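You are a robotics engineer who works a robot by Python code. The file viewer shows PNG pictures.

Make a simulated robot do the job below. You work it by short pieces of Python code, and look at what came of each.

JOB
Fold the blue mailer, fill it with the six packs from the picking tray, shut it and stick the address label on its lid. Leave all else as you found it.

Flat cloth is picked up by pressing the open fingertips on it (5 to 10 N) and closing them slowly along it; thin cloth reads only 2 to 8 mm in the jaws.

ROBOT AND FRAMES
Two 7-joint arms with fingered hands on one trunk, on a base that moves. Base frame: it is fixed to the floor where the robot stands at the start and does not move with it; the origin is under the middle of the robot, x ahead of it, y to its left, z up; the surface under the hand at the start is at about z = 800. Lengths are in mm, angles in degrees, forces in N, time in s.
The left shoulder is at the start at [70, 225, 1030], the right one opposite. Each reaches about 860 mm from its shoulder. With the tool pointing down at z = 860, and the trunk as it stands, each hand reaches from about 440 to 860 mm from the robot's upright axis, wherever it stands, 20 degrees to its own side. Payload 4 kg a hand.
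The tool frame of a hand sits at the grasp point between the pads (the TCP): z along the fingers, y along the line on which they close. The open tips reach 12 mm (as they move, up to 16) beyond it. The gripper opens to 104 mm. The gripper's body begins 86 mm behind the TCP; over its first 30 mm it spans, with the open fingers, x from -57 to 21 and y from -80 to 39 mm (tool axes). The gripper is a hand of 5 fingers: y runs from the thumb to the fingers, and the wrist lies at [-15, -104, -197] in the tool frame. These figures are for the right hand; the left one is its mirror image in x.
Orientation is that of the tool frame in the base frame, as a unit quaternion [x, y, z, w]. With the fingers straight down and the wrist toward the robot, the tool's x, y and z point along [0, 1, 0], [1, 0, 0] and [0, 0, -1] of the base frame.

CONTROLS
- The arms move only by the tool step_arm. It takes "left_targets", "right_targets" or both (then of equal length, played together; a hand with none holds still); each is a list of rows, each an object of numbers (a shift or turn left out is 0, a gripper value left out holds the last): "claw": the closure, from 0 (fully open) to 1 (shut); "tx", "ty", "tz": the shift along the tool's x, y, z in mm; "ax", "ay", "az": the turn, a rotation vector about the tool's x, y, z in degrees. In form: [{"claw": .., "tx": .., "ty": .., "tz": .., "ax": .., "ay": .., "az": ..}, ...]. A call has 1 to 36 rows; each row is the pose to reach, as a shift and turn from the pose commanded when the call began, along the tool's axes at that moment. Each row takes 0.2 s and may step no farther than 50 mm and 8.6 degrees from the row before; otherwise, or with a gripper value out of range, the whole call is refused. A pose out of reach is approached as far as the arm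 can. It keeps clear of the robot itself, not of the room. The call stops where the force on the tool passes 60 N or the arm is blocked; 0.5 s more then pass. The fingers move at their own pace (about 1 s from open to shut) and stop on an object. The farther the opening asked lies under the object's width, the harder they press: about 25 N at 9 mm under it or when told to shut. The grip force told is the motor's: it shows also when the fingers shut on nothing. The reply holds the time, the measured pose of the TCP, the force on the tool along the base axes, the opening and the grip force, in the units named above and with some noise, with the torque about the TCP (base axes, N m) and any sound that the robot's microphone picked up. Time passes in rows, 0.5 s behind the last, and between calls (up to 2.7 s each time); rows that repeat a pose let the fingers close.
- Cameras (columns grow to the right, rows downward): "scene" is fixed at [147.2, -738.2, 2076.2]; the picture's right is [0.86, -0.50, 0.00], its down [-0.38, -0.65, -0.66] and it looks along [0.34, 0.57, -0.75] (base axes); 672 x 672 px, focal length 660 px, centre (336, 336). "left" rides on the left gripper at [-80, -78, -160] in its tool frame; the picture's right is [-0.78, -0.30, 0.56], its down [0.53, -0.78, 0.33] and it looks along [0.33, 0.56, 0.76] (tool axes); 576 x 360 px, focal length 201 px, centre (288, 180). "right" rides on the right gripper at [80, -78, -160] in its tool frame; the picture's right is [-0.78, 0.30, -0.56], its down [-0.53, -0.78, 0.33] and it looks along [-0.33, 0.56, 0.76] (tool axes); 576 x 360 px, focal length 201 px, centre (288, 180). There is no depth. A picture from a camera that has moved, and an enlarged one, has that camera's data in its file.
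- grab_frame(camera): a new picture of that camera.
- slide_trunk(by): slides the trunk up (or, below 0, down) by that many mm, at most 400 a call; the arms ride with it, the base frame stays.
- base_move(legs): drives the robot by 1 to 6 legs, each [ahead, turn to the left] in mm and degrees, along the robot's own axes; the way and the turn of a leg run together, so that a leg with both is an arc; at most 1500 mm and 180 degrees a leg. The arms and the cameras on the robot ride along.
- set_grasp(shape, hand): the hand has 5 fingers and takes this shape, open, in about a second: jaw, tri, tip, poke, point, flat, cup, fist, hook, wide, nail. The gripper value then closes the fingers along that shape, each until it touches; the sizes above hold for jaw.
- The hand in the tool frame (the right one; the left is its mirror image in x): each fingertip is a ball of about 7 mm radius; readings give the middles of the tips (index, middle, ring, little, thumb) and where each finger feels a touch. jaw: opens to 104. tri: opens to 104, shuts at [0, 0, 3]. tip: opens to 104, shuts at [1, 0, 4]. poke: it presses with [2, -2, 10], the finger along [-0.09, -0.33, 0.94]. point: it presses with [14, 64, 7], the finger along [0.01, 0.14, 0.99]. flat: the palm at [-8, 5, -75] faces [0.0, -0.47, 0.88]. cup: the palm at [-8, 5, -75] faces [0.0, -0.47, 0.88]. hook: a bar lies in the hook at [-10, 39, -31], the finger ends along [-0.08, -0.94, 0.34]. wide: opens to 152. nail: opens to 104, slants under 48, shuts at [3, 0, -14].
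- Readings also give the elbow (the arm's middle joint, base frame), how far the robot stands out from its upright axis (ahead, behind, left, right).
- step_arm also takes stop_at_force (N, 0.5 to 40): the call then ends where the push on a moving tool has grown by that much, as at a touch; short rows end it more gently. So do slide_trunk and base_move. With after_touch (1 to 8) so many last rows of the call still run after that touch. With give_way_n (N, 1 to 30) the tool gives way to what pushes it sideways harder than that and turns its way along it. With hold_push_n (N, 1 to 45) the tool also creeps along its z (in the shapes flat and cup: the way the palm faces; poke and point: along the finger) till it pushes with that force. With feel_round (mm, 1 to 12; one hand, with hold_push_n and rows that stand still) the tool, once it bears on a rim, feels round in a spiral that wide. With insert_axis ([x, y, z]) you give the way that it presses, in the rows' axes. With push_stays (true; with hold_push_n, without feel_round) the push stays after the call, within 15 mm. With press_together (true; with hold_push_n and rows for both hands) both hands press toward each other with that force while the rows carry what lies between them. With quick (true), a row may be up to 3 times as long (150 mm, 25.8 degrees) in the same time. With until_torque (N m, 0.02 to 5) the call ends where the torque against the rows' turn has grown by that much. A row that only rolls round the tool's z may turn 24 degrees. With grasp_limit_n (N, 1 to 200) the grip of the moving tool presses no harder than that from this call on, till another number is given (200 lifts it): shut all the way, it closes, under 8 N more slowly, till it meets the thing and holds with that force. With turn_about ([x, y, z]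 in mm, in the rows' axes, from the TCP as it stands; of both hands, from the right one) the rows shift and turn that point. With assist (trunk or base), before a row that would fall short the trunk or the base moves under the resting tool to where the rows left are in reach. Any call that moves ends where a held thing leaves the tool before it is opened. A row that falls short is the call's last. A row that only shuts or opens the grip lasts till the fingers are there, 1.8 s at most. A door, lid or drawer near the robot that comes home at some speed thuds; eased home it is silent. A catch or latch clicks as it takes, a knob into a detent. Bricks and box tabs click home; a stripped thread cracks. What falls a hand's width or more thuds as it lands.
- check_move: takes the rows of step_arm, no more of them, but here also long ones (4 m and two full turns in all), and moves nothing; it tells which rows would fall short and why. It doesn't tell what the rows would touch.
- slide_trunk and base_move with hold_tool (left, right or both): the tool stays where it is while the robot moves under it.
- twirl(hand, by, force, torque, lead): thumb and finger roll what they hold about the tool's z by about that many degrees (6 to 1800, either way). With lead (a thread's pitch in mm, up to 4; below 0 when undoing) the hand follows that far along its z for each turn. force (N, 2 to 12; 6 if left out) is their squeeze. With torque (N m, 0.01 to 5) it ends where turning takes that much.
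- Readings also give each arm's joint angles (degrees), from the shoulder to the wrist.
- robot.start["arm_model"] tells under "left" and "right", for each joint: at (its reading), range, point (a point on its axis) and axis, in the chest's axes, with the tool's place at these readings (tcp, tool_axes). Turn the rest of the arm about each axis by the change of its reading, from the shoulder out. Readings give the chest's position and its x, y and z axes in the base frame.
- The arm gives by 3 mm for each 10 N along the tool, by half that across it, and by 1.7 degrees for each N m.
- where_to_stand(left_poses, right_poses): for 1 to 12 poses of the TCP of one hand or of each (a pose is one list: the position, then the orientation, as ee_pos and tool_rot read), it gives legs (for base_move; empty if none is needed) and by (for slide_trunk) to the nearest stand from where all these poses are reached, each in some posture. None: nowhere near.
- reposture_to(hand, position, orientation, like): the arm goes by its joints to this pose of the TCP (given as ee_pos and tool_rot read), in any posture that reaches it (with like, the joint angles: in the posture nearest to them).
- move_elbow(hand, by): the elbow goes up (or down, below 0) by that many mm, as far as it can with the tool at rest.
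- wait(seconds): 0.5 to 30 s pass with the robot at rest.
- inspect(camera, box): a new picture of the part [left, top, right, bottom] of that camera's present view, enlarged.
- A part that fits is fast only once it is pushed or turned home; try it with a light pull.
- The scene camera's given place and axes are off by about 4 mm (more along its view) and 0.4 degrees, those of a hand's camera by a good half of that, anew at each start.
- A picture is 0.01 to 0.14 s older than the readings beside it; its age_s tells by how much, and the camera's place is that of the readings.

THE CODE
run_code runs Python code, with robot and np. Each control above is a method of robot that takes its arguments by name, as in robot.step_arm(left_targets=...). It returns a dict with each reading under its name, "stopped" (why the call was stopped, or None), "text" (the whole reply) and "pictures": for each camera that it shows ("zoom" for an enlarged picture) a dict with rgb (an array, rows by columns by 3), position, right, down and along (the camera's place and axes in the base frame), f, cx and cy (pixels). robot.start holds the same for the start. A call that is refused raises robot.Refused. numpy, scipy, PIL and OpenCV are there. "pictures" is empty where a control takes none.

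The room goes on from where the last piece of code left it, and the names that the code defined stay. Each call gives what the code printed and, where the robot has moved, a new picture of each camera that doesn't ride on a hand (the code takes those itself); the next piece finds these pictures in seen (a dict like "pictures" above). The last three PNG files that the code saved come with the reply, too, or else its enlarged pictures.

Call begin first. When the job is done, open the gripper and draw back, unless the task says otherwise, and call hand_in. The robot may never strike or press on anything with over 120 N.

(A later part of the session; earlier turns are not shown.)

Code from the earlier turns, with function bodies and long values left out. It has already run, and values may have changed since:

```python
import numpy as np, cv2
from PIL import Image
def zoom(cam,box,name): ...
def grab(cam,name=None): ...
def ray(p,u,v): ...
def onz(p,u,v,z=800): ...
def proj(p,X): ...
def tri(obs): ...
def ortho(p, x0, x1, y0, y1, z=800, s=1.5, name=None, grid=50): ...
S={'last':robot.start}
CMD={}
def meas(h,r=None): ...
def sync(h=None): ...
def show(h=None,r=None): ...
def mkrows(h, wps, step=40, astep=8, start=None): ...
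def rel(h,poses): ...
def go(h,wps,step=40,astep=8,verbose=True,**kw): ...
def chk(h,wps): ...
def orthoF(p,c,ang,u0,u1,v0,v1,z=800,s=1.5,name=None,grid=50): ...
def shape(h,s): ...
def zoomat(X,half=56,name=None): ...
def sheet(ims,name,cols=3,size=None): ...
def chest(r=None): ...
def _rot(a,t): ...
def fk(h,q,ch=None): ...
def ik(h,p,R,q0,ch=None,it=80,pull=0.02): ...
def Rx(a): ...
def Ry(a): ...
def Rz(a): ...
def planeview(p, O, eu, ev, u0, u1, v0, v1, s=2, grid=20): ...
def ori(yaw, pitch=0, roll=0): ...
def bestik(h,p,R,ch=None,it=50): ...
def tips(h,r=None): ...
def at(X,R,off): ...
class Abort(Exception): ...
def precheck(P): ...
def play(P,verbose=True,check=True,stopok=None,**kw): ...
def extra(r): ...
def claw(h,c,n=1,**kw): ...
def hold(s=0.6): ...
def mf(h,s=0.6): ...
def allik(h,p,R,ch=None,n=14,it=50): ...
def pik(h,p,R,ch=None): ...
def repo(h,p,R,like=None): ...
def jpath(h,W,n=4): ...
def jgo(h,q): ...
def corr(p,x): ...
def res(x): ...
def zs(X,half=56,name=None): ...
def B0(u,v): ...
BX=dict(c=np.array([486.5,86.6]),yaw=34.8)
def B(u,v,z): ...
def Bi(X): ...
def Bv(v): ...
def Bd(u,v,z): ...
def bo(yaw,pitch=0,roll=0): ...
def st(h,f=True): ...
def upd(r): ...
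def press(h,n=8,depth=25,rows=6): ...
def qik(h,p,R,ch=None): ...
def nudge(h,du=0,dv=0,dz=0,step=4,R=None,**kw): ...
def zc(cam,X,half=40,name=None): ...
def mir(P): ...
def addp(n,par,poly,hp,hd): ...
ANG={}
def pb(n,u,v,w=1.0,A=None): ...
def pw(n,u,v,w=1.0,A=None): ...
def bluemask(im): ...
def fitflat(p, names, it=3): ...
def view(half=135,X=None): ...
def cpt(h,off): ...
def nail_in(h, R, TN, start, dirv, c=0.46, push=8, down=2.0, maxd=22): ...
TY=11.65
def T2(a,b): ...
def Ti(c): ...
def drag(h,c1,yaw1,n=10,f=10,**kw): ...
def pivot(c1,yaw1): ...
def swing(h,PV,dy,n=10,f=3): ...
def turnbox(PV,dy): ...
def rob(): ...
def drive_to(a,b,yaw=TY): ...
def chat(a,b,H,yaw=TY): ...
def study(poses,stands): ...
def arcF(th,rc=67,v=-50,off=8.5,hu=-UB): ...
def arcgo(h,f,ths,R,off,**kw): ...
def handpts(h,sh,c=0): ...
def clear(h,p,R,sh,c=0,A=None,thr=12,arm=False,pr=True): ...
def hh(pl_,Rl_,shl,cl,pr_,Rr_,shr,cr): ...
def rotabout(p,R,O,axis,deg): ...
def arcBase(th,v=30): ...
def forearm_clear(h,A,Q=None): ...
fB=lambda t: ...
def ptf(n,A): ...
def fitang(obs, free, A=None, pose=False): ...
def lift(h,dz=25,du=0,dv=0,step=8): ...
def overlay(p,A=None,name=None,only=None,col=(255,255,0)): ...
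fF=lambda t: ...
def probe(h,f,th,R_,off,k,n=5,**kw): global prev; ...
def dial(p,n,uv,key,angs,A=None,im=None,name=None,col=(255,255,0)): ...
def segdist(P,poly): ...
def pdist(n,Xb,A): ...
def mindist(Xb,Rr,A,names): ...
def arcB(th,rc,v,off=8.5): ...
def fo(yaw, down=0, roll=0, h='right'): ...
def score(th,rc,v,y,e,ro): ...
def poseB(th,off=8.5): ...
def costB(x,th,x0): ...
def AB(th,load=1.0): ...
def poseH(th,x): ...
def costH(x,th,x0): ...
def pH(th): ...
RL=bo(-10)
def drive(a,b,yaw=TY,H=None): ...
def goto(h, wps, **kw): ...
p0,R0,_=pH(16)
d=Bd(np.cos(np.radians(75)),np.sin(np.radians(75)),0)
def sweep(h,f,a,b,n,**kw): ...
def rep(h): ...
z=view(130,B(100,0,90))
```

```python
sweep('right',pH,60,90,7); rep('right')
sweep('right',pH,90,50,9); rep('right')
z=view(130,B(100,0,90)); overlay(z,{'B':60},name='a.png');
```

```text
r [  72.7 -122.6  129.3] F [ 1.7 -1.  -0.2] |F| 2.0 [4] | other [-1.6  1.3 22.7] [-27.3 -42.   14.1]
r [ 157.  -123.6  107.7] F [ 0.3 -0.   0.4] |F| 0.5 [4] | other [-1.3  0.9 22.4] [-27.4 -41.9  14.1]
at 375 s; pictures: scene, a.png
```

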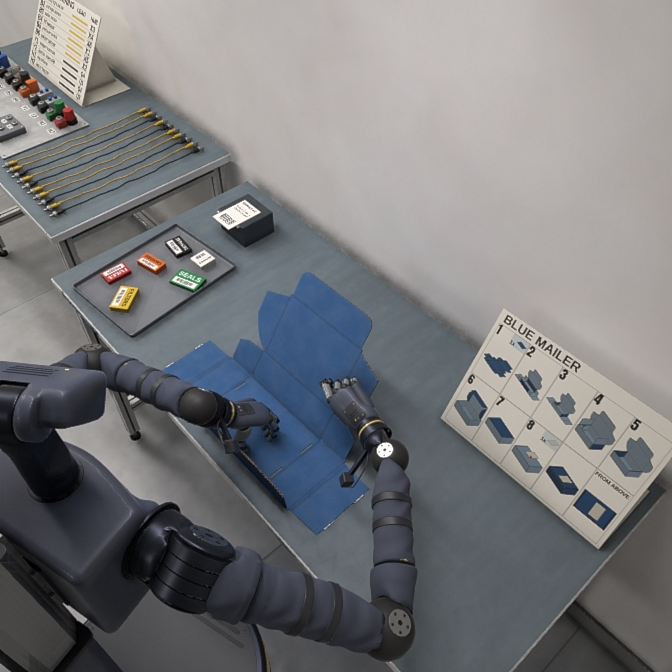

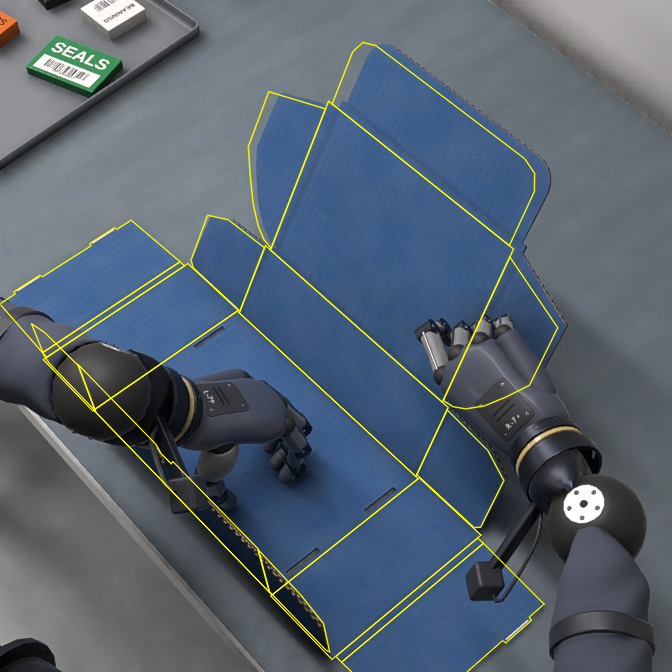

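```python
sync('right')
go('right',[(CMD['right'][0]+Bd(5,-20,-4),None),(CMD['right'][0]+Bd(5,-90,-4),None)],step=15,verbose=False); rep('right')
z=view(130,B(100,0,90)); overlay(z,{'B':56,'L':-2},name='a.png')
ANG['B']=55
p0,R0=poseB(46); f=R0.apply([0,0.883,0.469])
for s_ in [150,100,50,25,0]: clear('right',p0-Bd(0,1,0)*s_,R0,'flat',0,thr=12,arm=True)
print(qik('right',p0-Bd(0,1,0)*130+[0,0,30],R0),qik('right',p0,R0))
```

```text
r [ 159.3 -212.7  100.9] F [-0.  -0.1 -0.1] |F| 0.1 [] | other [-2.2  1.5 24.4] [-27.2 -41.9  14.1]
[]
[]
[]
[]
[('Wr', 'thbD', 4.2)]
([73, 30, -49, 3, 107, -114, -104], np.float64(19.3)) ([70, 20, -48, 7, 108, -107, -97], np.float64(1.1))
at 378 s; pictures: scene, a.png
```

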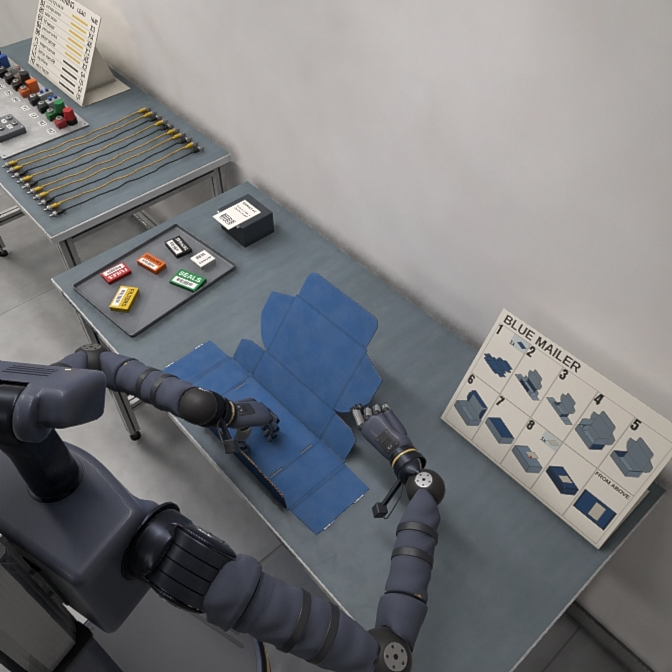

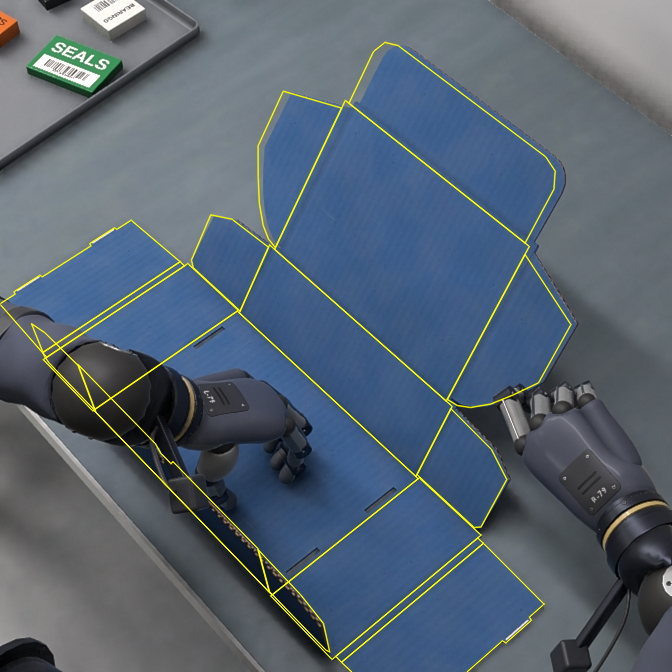

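```python
ANG['B']=52
p0,R0=poseB(43); print(Bi(p0+R0.apply([-15,-104,-197])))
poses=[('right',p0-Bd(0,110,0)+[0,0,30],R0),('right',p0,R0)]+[('right',)+poseB(t) for t in [70,95,120]]+[('left',)+meas('left')]
study(poses,[(-333,-132,1110,29),(-333,-132,1030,29),(-333,-132,1110,42),(-333,-132,1040,42),(-310,-120,1060,42),(-310,-120,1060,50)])
```

```text
[ 283.2 -332.   118.5]
(-333, -132, 1110, 29) [-11, -13, 16, 20, 25, 27]
(-333, -132, 1030, 29) [1, 11, 17, 22, 27, 24]
(-333, -132, 1110, 42) [6, 18, 22, 27, 31, 28]
(-333, -132, 1040, 42) [6, 18, 24, 25, 29, 27]
(-310, -120, 1060, 42) [10, 21, 24, 28, 30, 27]
(-310, -120, 1060, 50) [12, 24, 23, 18, 14, 19]
at 378 s; pictures: none, as the robot has not moved
```

```python
go('right',[(CMD['right'][0]+Bd(0,-50,30),None)],verbose=False)
r=upd(robot.base_move(legs=[[15,14]],hold_tool='both')); print(r['stopped']); extra(r)
r=upd(robot.slide_trunk(by=-45,hold_tool='both')); print(r['stopped']); sync(); show(); st('left')
shape('right','flat'); hold(1.0); print(S['last']['right_fingertips'])
z=view(150,B(100,-50,90)); fitflat(z,['Il','Ir','Sl','Sr']); overlay(z,name='a.png');
```

```text
None
  > left_still pressing with: 24
  > left_touch: [[-8.9, 25.2, 11.6], [8.7, 22.9, 12.6], -, -, [-5.0, -30.1, 11.8]]
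None
L p [396.8  27.8 814.7] F [-1.5  1.2 23.7] w 37.6 g 0.6 J [63, 3, -78, 111, 36, -89, 57]
R p [ 630.6 -144.3  930.7] F [-0.1 -0.4  0.1] w 46.6 g 0.1 J [-40, 60, 49, 105, 144, -53, -110]
L tcp [-29.1 -39.9  15.1] idx [ -6.3 -48.9  11.5] mid [ -2.2 -33.6  11.5] thb [-55.5 -35.2  11.7] F [-1.   2.1 24. ] touch [[-9.3, 24.8, 12.1], [9.1, 23.7, 11.7], None, None, [-3.3, -30.2, 11.7]]
[[11.7, 95.8, -24.0], [-11.0, 106.2, -19.1], [-32.3, 98.1, -24.6], [-54.8, 76.4, -35.3], [39.5, 55.7, -46.7]]
box [416.2  72.5] 12.88 n 43 res 0.01
at 385 s; pictures: scene, a.png
```

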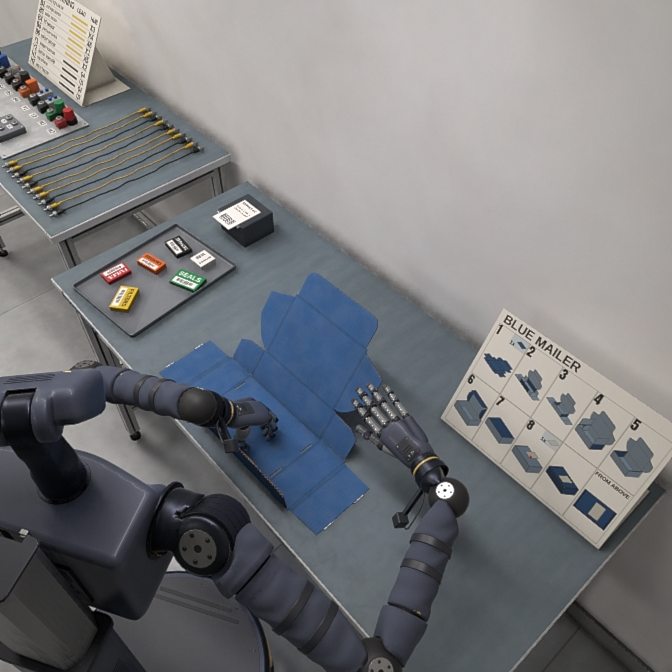

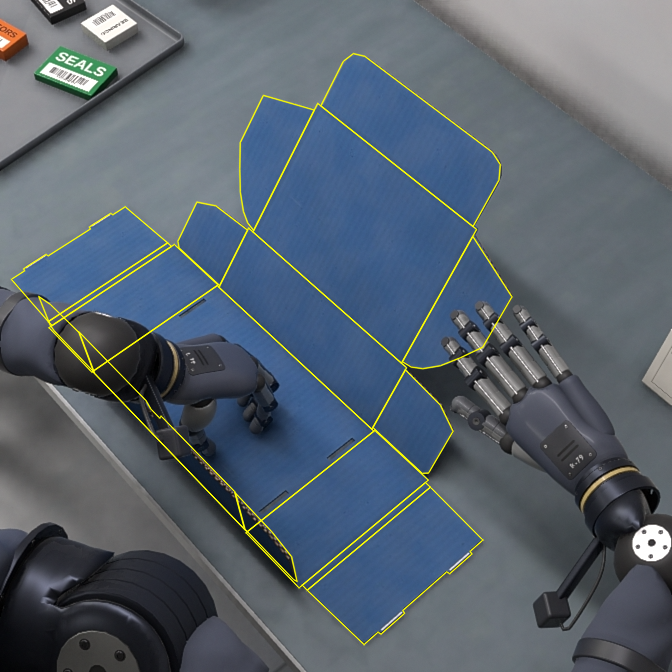

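```python
print('elbow',Bi(S['last']['right_elbow']),Ti(S['last']['right_elbow']))
p0,R0=poseB(43)
W=[(p0-Bd(0,110,0)+[0,0,20],R0),(p0,R0)]+[poseB(t) for t in [55,70,85,100,120]]
print(precheck({'right':mkrows('right',W)}))
for p,R_,_ in mkrows('right',W[:2]): clear('right',p,R_,'flat',0,thr=15)
o=pik('right',*CMD['right'])
```

```text
elbow [-199.7 -563.6  141.7] [ -60.3 -580.7]
(True, 'every row is in reach\nright fingertips at the last pose, as now bent (base frame): [[494.0, -13.0, 862.0], [505.0, 9.0, 855.0], [528.0, 14.0, 852.0], [561.0, 8.0, 850.0], [502.0, -65.0, 877.0]]')
[]
[]
[]
[('Wr', 'ringD', 13.1)]
[('Wr', 'midD', 11.0)]
[('Wr', 'midD', 7.2)]
[]
[]
[]
[('Wr', 'idxD', 10.7)]
[('L', 'idxD', 14.8), ('Wr', 'thbD', 2.8)]
38 [-8, 41, 47, 105, -66, 76, 90] elbow [ 350. -426.  828.] wrist [ 606. -358.  991.]
38 [-27, 54, 46, 105, -48, 60, 79] elbow [ 343. -494.  896.] wrist [ 606. -358.  991.]
38 [-8, 41, 47, 105, 114, -76, -90] elbow [ 350. -425.  828.] wrist [ 605. -358.  991.]
38 [75, 108, -93, 105, 9, 46, 34] elbow [ 367. -533. 1086.] wrist [ 605. -358.  991.]
27 [2, 119, -49, 105, 51, 62, 1] elbow [ 413. -457. 1214.] wrist [ 605. -358.  991.]
15 [141, 120, -131, 105, 143, -54, -109] elbow [ 344. -517.  938.] wrist [ 605. -358.  991.]
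15 [143, 37, 132, 105, 81, 95, -14] elbow [ 470. -289. 1262.] wrist [ 605. -358.  991.]
10 [41, 110, -70, 105, -153, -50, -161] elbow [ 383. -515. 1140.] wrist [ 606. -358.  991.]
1 [-20, 132, -46, 105, -112, -78, 171] elbow [ 445. -374. 1256.] wrist [ 606. -358.  991.]
at 385 s; pictures: scene
```

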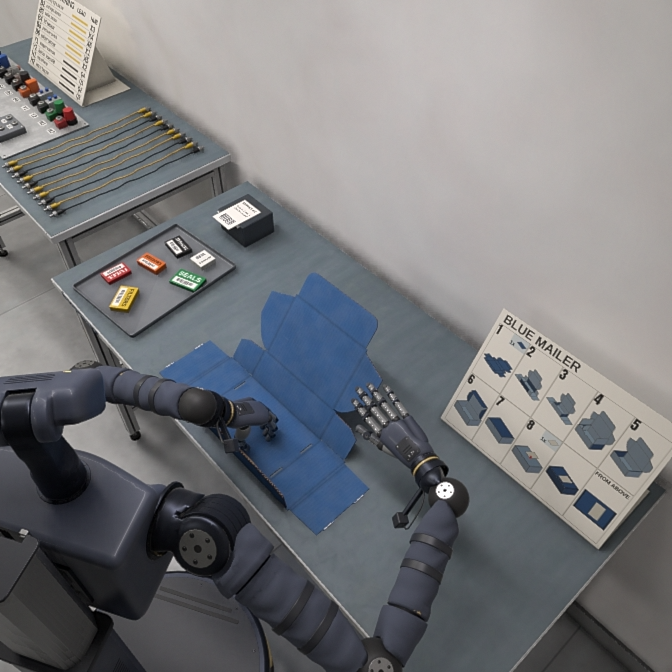

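```python
r=upd(robot.move_elbow(hand='right',by=110)); sync('right'); show('right'); print('elbow',Bi(S['last']['right_elbow']))
goto('right',[(CMD['right'][0]+Bd(30,-30,-10),None),W[0]]); print('elbow',Bi(S['last']['right_elbow'])); show('right')
go('right',[W[1]],step=20,verbose=False); rep('right'); print('elbow',Bi(S['last']['right_elbow']))
sweep('right',poseB,43,90,10); rep('right'); show('right')
z=view(130,B(80,-50,90)); overlay(z,{'B':90},name='a.png'); grab('right','b.png');
```

```text
R p [ 631.2 -144.5  928.4] F [ 0.  -0.4  0.3] w 0.0 g 0.0 J [-64, 68, 60, 105, 164, -47, -125]
elbow [-200. -580.  208.]
elbow [ -26.  -448.6  143.5]
R p [ 652.  -170.5  817. ] F [-0.5  0.1  0.2] w 0.0 g 0.0 J [39, 61, -22, 50, 122, -111, -80]
r [ 176.4 -181.4   -1.9] F [ 0.2  0.2 -0.1] |F| 0.3 [] | other [-1.1  1.9 24.1] [-28.6 -39.4  15.1]
elbow [ -15.5 -415.7  122.6]
r [ 122.  -178.3   15. ] F [ 2.4 -0.   0.3] |F| 2.4 [0] | other [-1.5  2.3 24.3] [-28.6 -39.4  15.1]
R p [574.8 -74.1 814.6] F [ 2.8 -0.1  0.7] w 96.1 g 0.0 J [33, 60, -23, 78, 121, -96, -67]
at 395 s; pictures: scene, a.png, b.png
```

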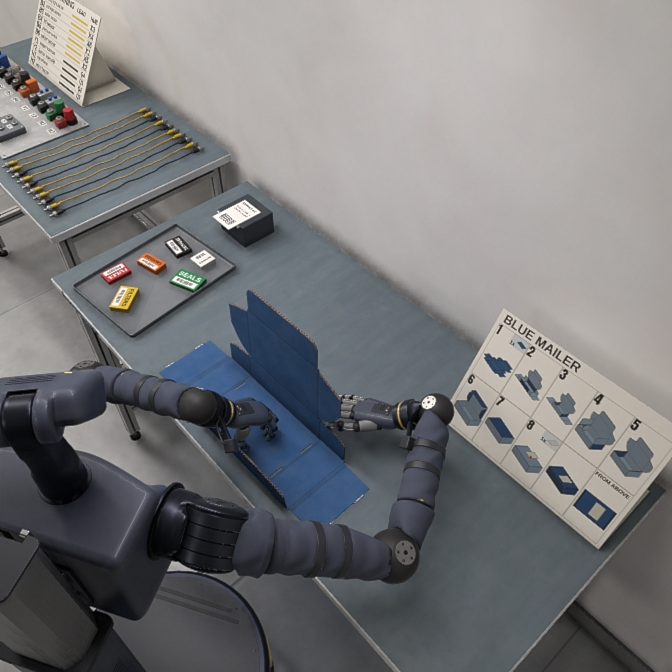

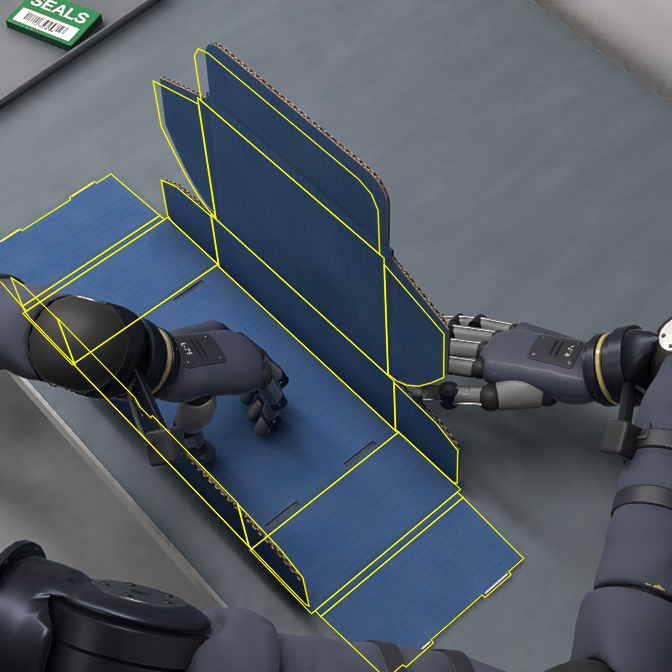

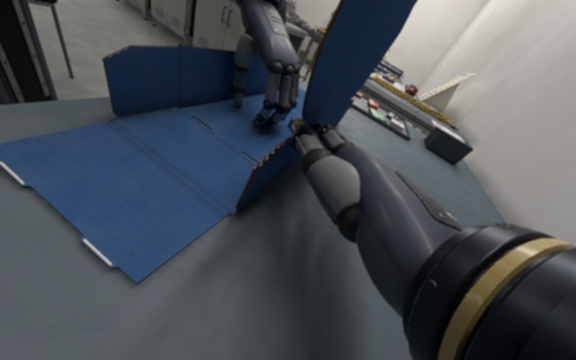

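```python
sweep('right',poseB,90,117,6); rep('right')
z1=view(130,B(50,-30,110)); 
sweep('right',poseB,117,68,10); rep('right'); hold(3)
z=view(130,B(50,-30,110)); 
a=dial(z1,'T',(390,-90),'B',range(105,126,5)); a=dial(z1,'EBr',(141,-200.5),'B',range(100,131,10),im=a)
b=dial(z,'T',(390,-90),'B',range(70,101,5)); b=dial(z,'EBr',(141,-200.5),'B',range(70,101,10),im=b)
sheet([a,b],'a.png',2)
```

```text
r [  91.3 -177.3    9.8] F [ 2.6 -1.1  1.9] |F| 3.4 [0] | other [-1.2  2.  24.3] [-28.5 -39.5  15.1]
r [ 147.6 -182.2   11.7] F [-0.1 -0.1 -0.3] |F| 0.4 [] | other [-0.8  2.3 24.1] [-28.6 -39.5  15.1]
at 404 s; pictures: scene, a.png
```

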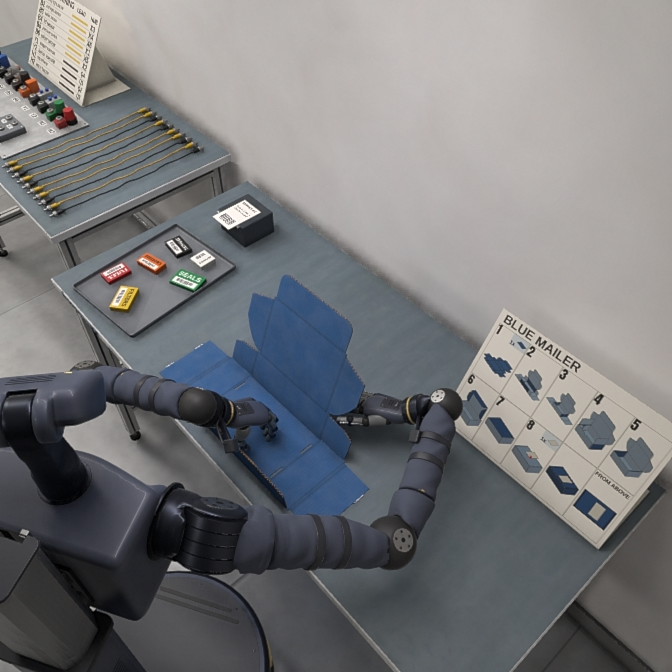

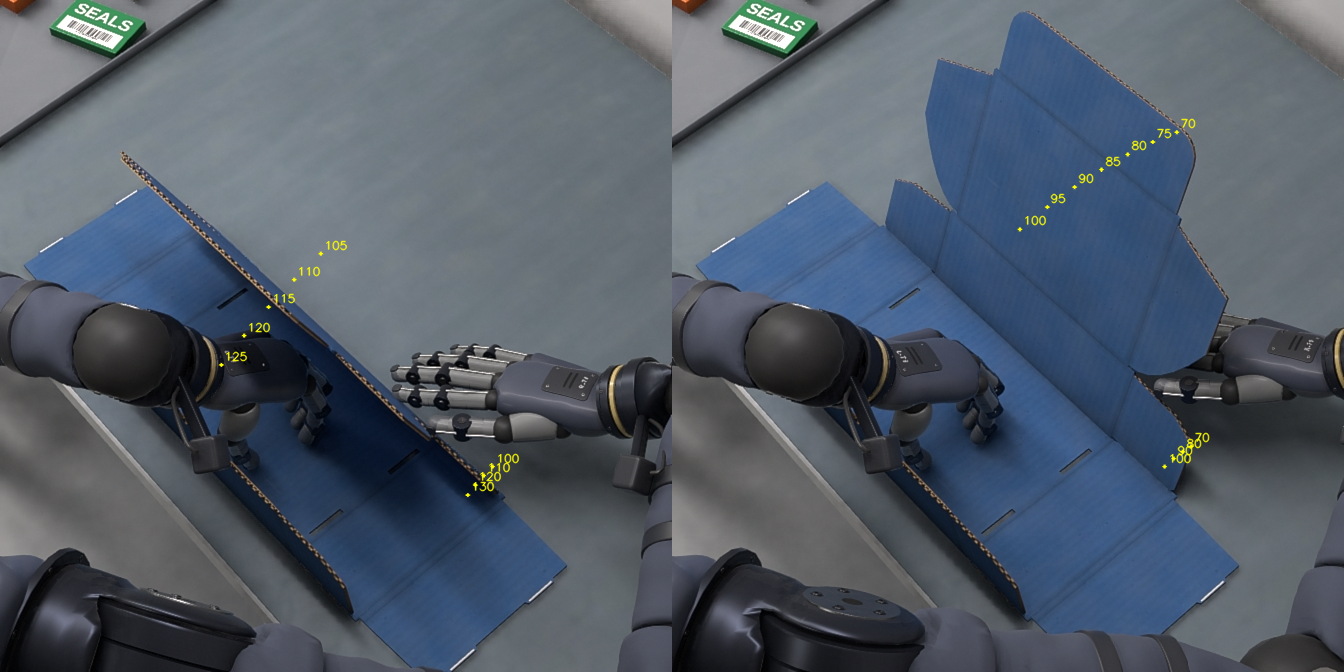

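```python
sweep('right',poseB,68,121,11)
for i in range(5): rep('right'); hold(1.5)
z1=view(130,B(50,-30,110)); 
sweep('right',poseB,121,66,11); rep('right')
z2=view(130,B(50,-30,110)); hold(8)
z=view(130,B(50,-30,110)); 
a=dial(z1,'T',(390,-90),'B',range(105,126,5))
b=dial(z2,'T',(390,-90),'B',range(70,101,5)); c=dial(z,'T',(390,-90),'B',range(70,101,5)); 
z=view(45,B(-82,-150,50)); d=dial(z,'F',(-158.6,-123),'F',range(60,121,10))
sheet([a,b,c,d],'a.png',2)
```

```text
r [  86.7 -177.5    8.6] F [ 2.2 -1.   0.2] |F| 2.4 [0] | other [-1.5  2.6 24.6] [-28.6 -39.5  15.1]
r [  86.7 -177.4    8.8] F [ 2.5 -0.4  1.2] |F| 2.8 [0] | other [-1.4  2.4 24.4] [-28.6 -39.5  15.1]
r [  86.6 -177.5    8.7] F [ 1.5 -0.5  1. ] |F| 1.9 [0] | other [-1.   2.  24.2] [-28.6 -39.5  15.1]
r [  86.6 -177.4    8.8] F [ 1.8 -0.1  1. ] |F| 2.1 [0] | other [-0.9  1.9 24.1] [-28.6 -39.5  15.1]
r [  86.7 -177.4    8.4] F [ 1.2 -0.2 -0.1] |F| 1.3 [0] | other [-1.1  2.2 24.5] [-28.6 -39.5  15.1]
r [ 150.7 -180.    10.2] F [-0.3 -0.1 -0.1] |F| 0.3 [] | other [-1.   2.1 24. ] [-28.6 -39.5  15.1]
at 428 s; pictures: scene, a.png
```

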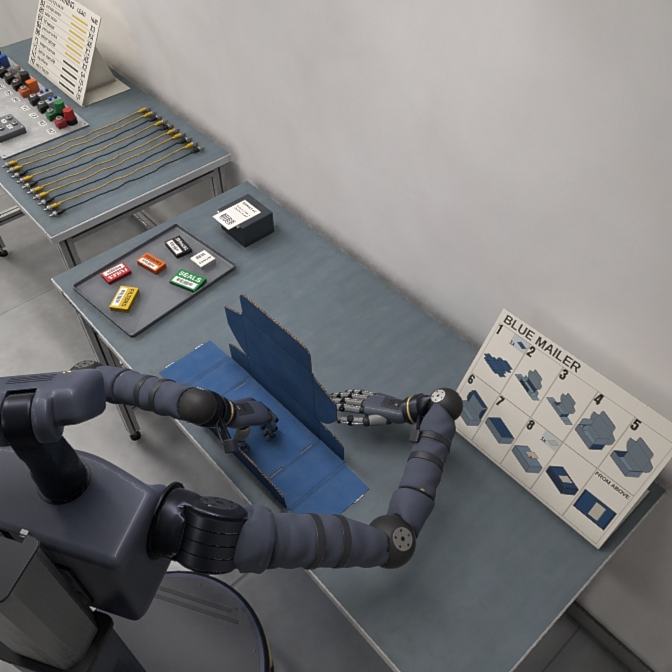

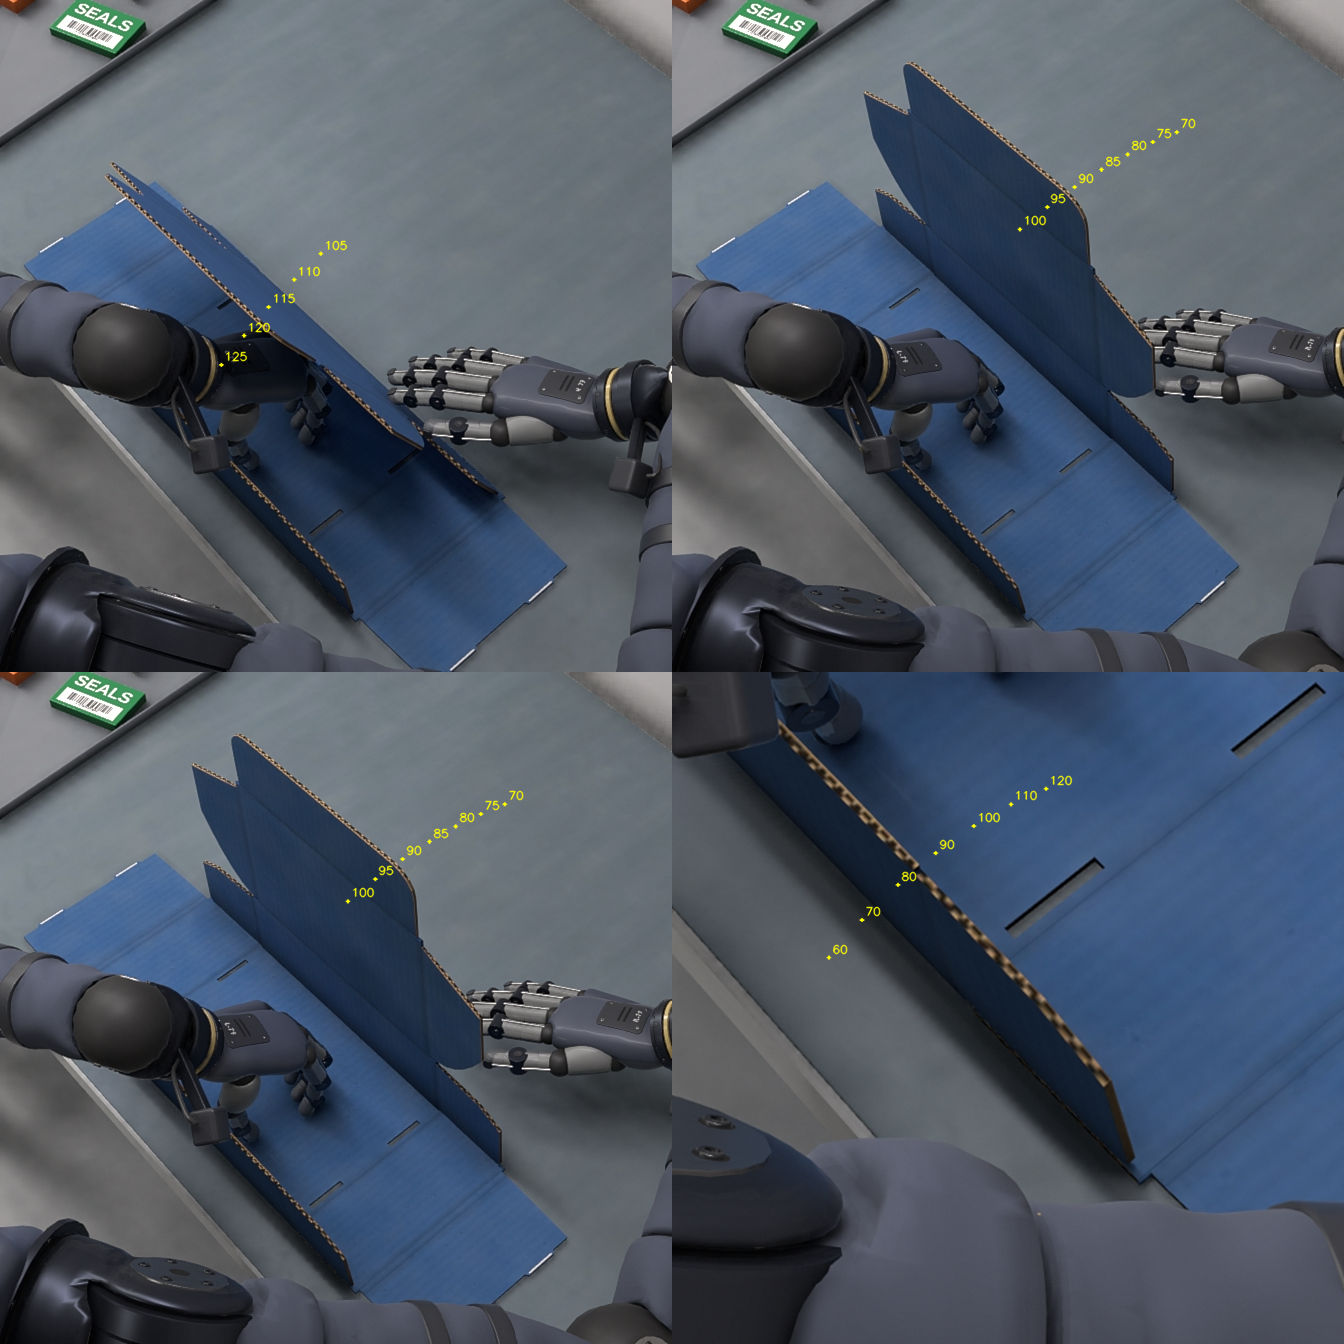

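```python
ANG['B']=91.5; ANG['F']=85
sync('right'); go('right',[(CMD['right'][0]+Bd(0,-60,40),None),(B(60,-300,140),bo(70,20))],verbose=False); show('right'); print(Bi(S['last']['right_elbow']))
shape('right','point')
lift('left',30); hold(0.8); sync('left')
goto('left',[(B(-30,-40,130),RL),(B(-90,40,190),bo(-30,10))]); show('left')
print(drive_to(-440,-15))
for s_ in [(-333,-132,1065,43),(-400,-60,1065,-30),(-440,-15,1065,TY)]: pass
z=view(150,B(50,0,90)); fitflat(z,['Il','Ir','Sl','Sr']); overlay(z,name='a.png');
```

```text
R p [ 541.5 -207.5  938.3] F [ 1.1  0.9 -0.2] w 96.1 g 0.1 J [54, 127, -68, 121, 163, -42, -79]
[-259.  -574.5  375.2]
  !! off left [  0.2  -0.4 -13.3] 0.6
L p [319.7  91.4 990.5] F [-0.2 -0.6  0.1] w 37.4 g 0.1 J [77, 22, -55, 129, 68, -85, 39]
[[0, -73.38113095764082], [-167.13011400133777, 0], [0, 42.23113095764083]]
box [416.3  72.4] 12.89 n 39 res 0.2
at 436 s; pictures: scene, a.png
```

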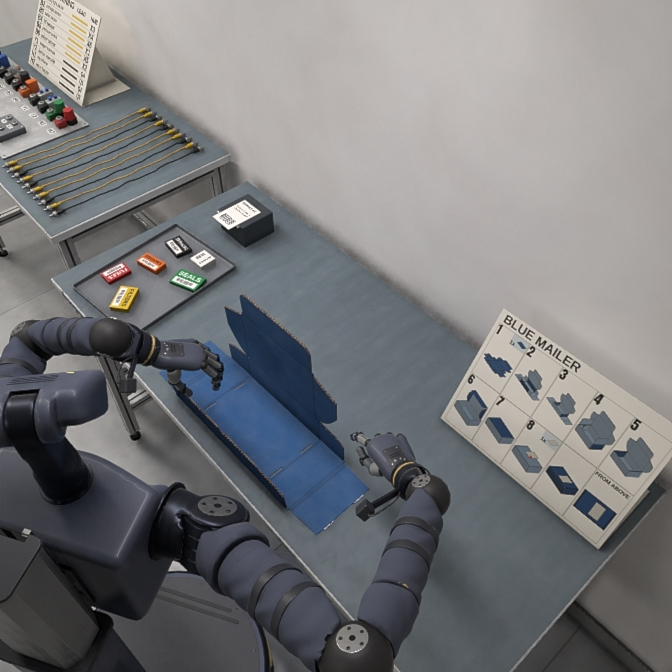

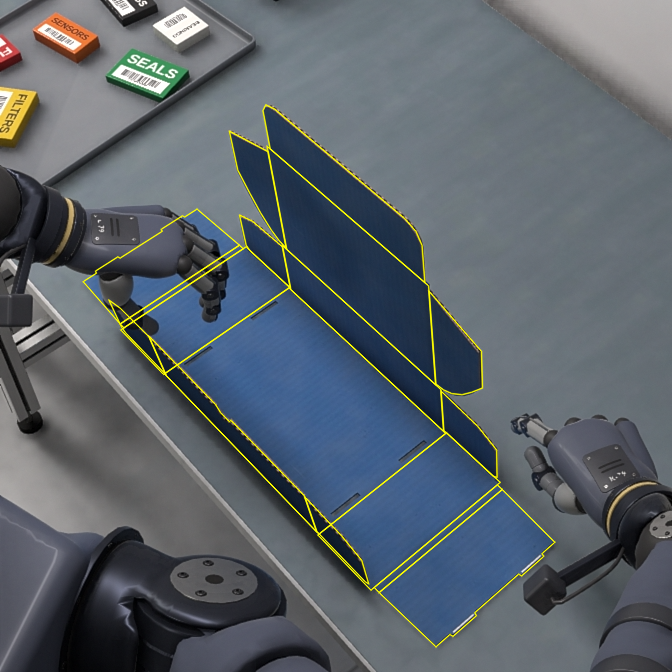

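```python
drive(-460,-15,TY,1130)
print(Bi(meas('left')[0]),Bi(meas('right')[0]))
o=pik('right',B(-40,-330,200),bo(50,15))
```

```text
stand [-455.1  -11.4] 10.1 1128.3
L p [ 227.1  -29.8 1057.2] F [ 0.8 -0.4 -0.5] w 37.4 g 0.1 J [77, 22, -55, 129, 68, -86, 39]
R p [ 255.2 -400.3 1004.9] F [ 0.1 -0.2  0.4] w 0.0 g 0.0 J [55, 126, -68, 121, 163, -43, -78]
[-207.2  -57.4  257.6] [-262.5 -424.9  205.3]
49 [66, 71, -53, 95, 112, -61, -37] elbow [ 125. -536. 1089.] wrist [ 395. -400. 1163.]
48 [54, 67, -37, 95, 106, -66, -34] elbow [ 131. -527. 1059.] wrist [ 395. -400. 1163.]
32 [88, 74, -81, 95, -59, 54, 139] elbow [ 120. -541. 1127.] wrist [ 395. -400. 1163.]
17 [-32, 130, 8, 95, 8, 37, 93] elbow [ 127. -480. 1299.] wrist [ 395. -400. 1163.]
16 [125, -7, 127, 95, -83, -91, -130] elbow [ 226. -182. 1305.] wrist [ 395. -400. 1163.]
15 [124, -7, 127, 95, 97, 92, 50] elbow [ 227. -179. 1302.] wrist [ 395. -400. 1163.]
at 453 s; pictures: scene
```

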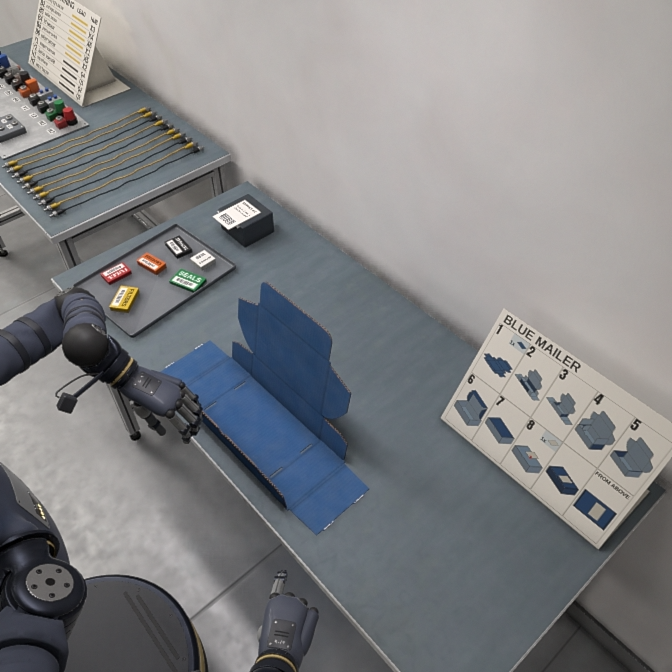

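```python
z=view(130,B(50,0,110)); fitflat(z,['Il','Ir','Sl','Sr'])
a=dial(z,'T',(390,-90),'B',range(70,101,5)); 
z2=view(60,B(0,-150,50)); d=dial(z2,'F',(-158.6,-123),'F',range(60,121,10)); d=dial(z2,'EBr',(153,-175),'B',range(60,101,10),im=d)
sheet([a,d],'a.png',2)
```

```text
box [416.4  72.4] 12.89 n 35 res 0.01
at 453 s; pictures: a.png
```

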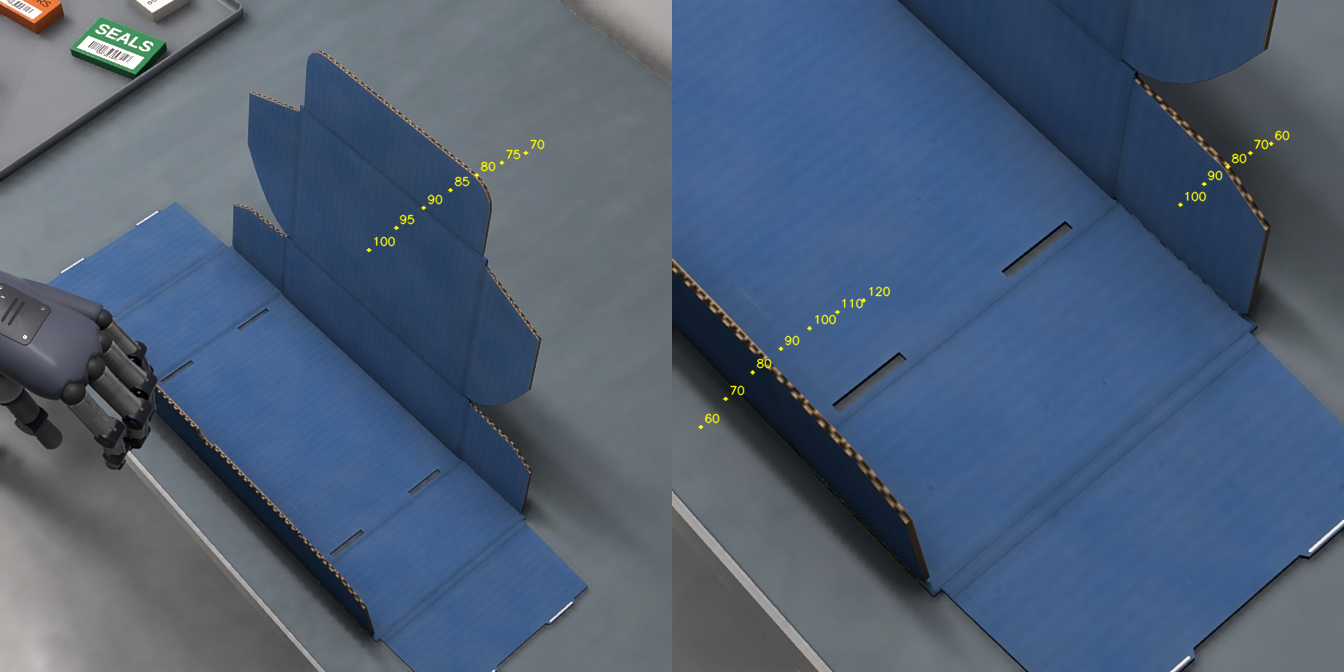

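```python
cp,cR=chest(); e=cR.T@(np.array(S['last']['left_elbow'])-cp); w=cR.T@(meas('left')[0]-cp); print(e,w)
for hd in [42,20,0,-15,-30]:
    c_=chat(-318,-125,1065,hd); E=Bi(c_[0]+c_[1]@e); print(hd,E,[round(float(pdist(n,E[None],dict(ANG))[0]-52)) for n in ['L','T','Wl','Wr']])
hold(15)
z=view(130,B(50,0,110)); a=dial(z,'T',(390,-90),'B',range(70,101,5)); Image.fromarray(a[:336,200:]).save('a.png')
```

```text
[375.4 331.9 -56.9] [376.8 -52.  -70.9]
42 [-281.1  370.5  208.5] [386, 389, 351, 550]
20 [-116.2  273.6  208.5] [196, 200, 160, 381]
0 [ -7.7 137.6 208.5] [34, 39, 31, 214]
-15 [ 39.3  15.6 208.5] [-16, -6, 54, 83]
-30 [  53.2 -114.5  208.5] [-30, -16, 178, -30]
at 468 s; pictures: scene, a.png
```

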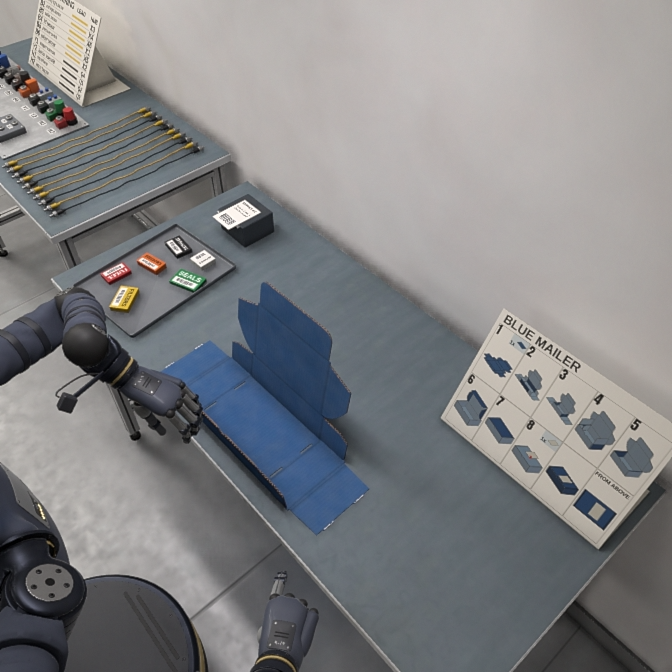

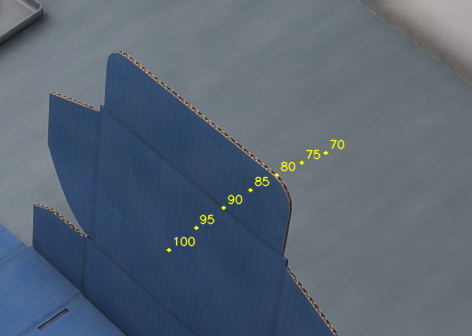

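```python
ANG['B']=80
repo('right',B(-130,-340,200),bo(50,15),like=[66,71,-53,95,100,-61,-20])
RL=bo(0,5)
for z_ in [110,50]: clear('left',B(-86,25,z_),RL,'jaw',0.55,thr=20)
goto('left',[(B(-86,25,150),RL,0.55),(B(-86,25,48),RL,0.55)]); show('left')
r=claw('left',1,5,grasp_limit_n=7); st('left'); show('left')
grab('left','a.png');
```

```text
R p [ 364.6 -288.3  999.6] F [ 0.4  0.4 -0.2] w 0.0 g 0.1 J [52, 89, -46, 110, 123, -53, -41]
[]
[]
L p [327.1  78.3 849.3] F [ 0.   0.2 -0.2] w 43.9 g 0.0 J [64, 26, -80, 118, 26, -97, 85]
L tcp [-85.6  25.7  49.6] idx [-79.8  20.4  45.4] mid [-80.8  37.1  46.4] thb [-94.8  25.7  45.5] F [ 0.3 -0.5 -0.1] touch [[-5.3, -1.6, 4.2], [10.2, -1.9, 3.6], [27.6, -1.7, 0.7], None, [-0.7, -4.2, 2.8]]
L p [327.2  78.3 849.2] F [ 0.2 -0.2  0.3] w 0.0 g 7.4 J [64, 26, -80, 118, 26, -97, 85]
at 476 s; pictures: scene, a.png
```

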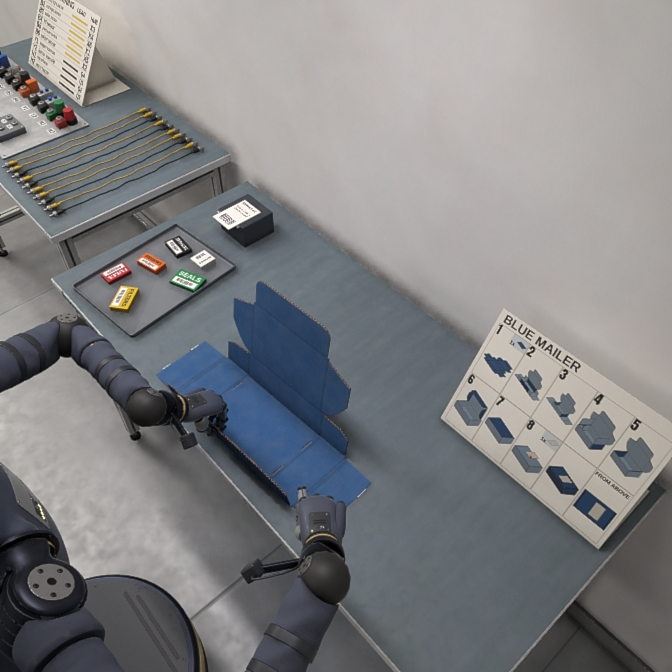

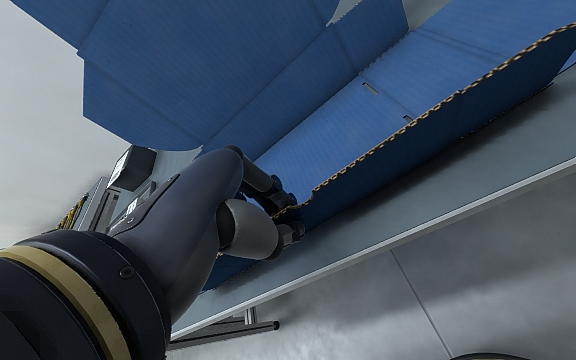

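```python
go('right',[(B(-150,-420,200),None)],verbose=False)
z=view(150,B(50,0,90)); fitflat(z,['Il','Ir','Sl','Sr'],it=4)
def carry(h,c1,yaw1,n=10,dz=0,**kw):
    sync(h); p0,R0=CMD[h]; c0=np.r_[BX['c'],0]; c1=np.r_[c1,0]; dy=yaw1-BX['yaw']; P=[]
    for t in np.linspace(0,1,n+1)[1:]:
        Rr=Rz(dy*t); P.append((c0+(c1-c0)*t+Rr.apply(p0-c0)+[0,0,dz],Rr*R0,None))
    r=play({h:P},verbose=False,**kw); BX['c']=c1[:2]; BX['yaw']=yaw1; return r
carry('left',T2(50,-12),TY,n=14,dz=1); st('left')
z=view(150,B(50,0,90)); fitflat(z,['Il','Ir','Sl','Sr'],it=4); print(Ti(BX['c'])); overlay(z,name='a.png');
```

```text
box [416.9  76.7] 15.82 n 46 res 0.24
L tcp [-85.1  27.6  52.7] idx [-79.   22.4  49. ] mid [-79.7  38.8  49.6] thb [-92.7  28.5  49.4] F [-0.4  0.3 -0.2] touch [[-6.6, 1.9, 3.9], [10.5, -0.7, 4.1], [26.9, -4.6, 0.0], None, [1.4, -2.5, 2.6]]
box [328.  67.] 18.0 n 15 res 0.15
[39.8 -0.6]
at 482 s; pictures: scene, a.png
```

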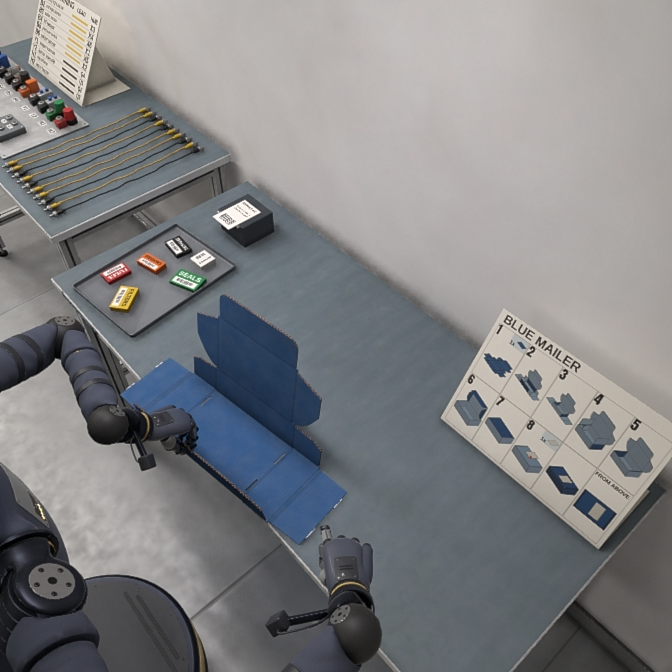

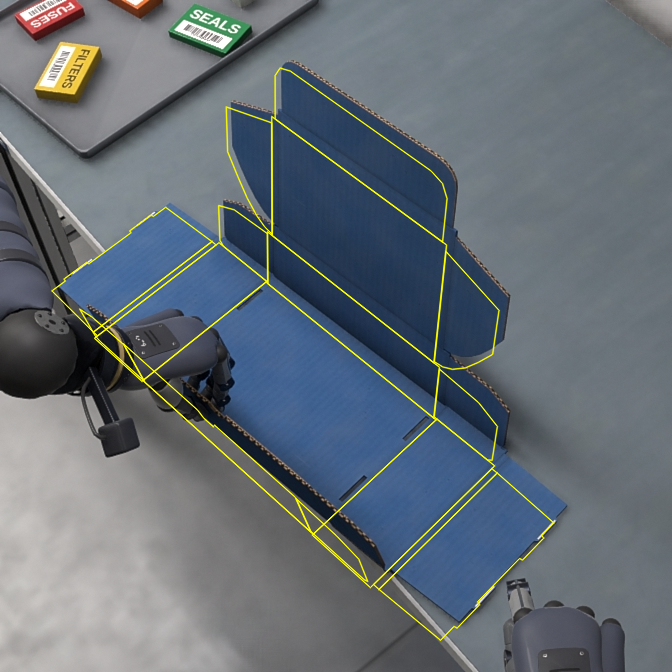

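```python
fitang([(z,'Ir',-76,-285.8,(461,621)),(z,'Ir',76,-285.8,(566,507)),(z,'Il',76,285.8,(170,203))],[],pose=True)
fitflat(z,['Il','Ir','Sl','Sr'],it=3); print(Ti(BX['c'])); st('left'); overlay(z,name='a.png');
```

```text
{} res [-1.3  2.1  1.7 -1.9 -0.3 -0.6] [342.2  71.8] 19.52
box [342.1  71.6] 19.55 n 51 res 0.21
[54.5  1. ]
L tcp [-86.8  26.7  52.7] idx [-81.5  20.7  49.1] mid [-79.9  37.   49.5] thb [-94.2  28.6  49.4] F [-0.   0.5 -0.2] touch [[-5.6, 2.5, 4.1], [9.6, -1.8, 4.3], [27.2, -4.5, 0.5], None, [1.1, -3.0, 3.4]]
at 482 s; pictures: scene, a.png
```

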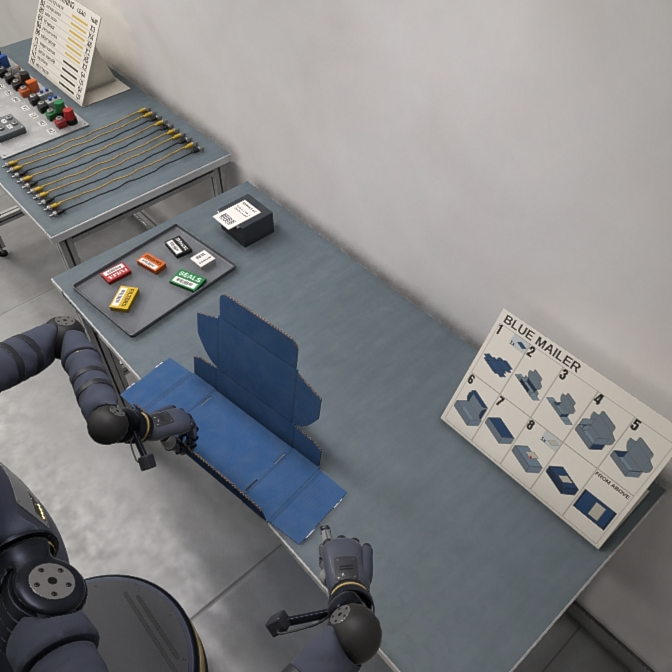

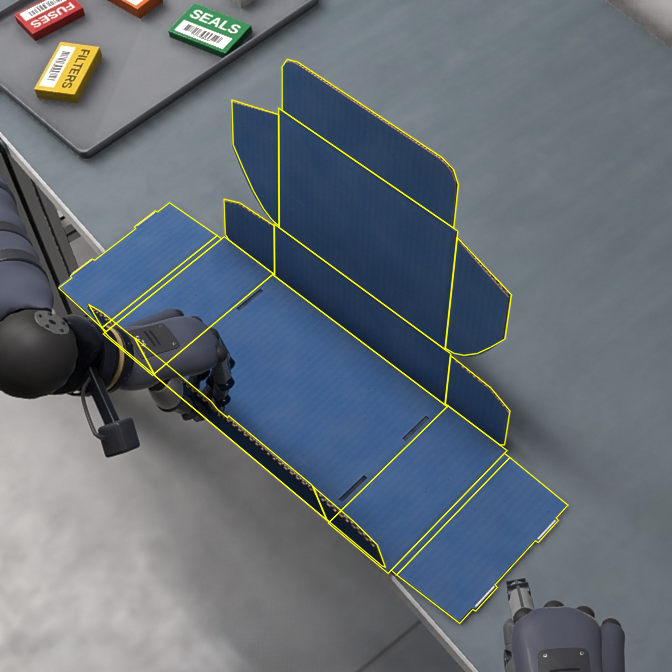

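```python
carry('left',T2(50,-10),TY,n=10); st('left')
z=view(150,B(50,0,90)); fitflat(z,['Il','Ir','Sl','Sr'],it=4); print(Ti(BX['c'])); overlay(z,name='a.png');
```

```text
L tcp [-86.1  25.2  50.2] idx [-79.7  19.6  46.4] mid [-79.6  36.   47. ] thb [-93.5  27.1  46.9] F [-0.4  0.  -0.3] touch [[-6.4, 2.6, 4.3], [8.7, -2.4, 4.3], None, None, [2.1, -2.5, 3.1]]
box [304.2  58. ] 17.86 n 16 res 0.37
[14.7 -4.6]
at 485 s; pictures: scene, a.png
```

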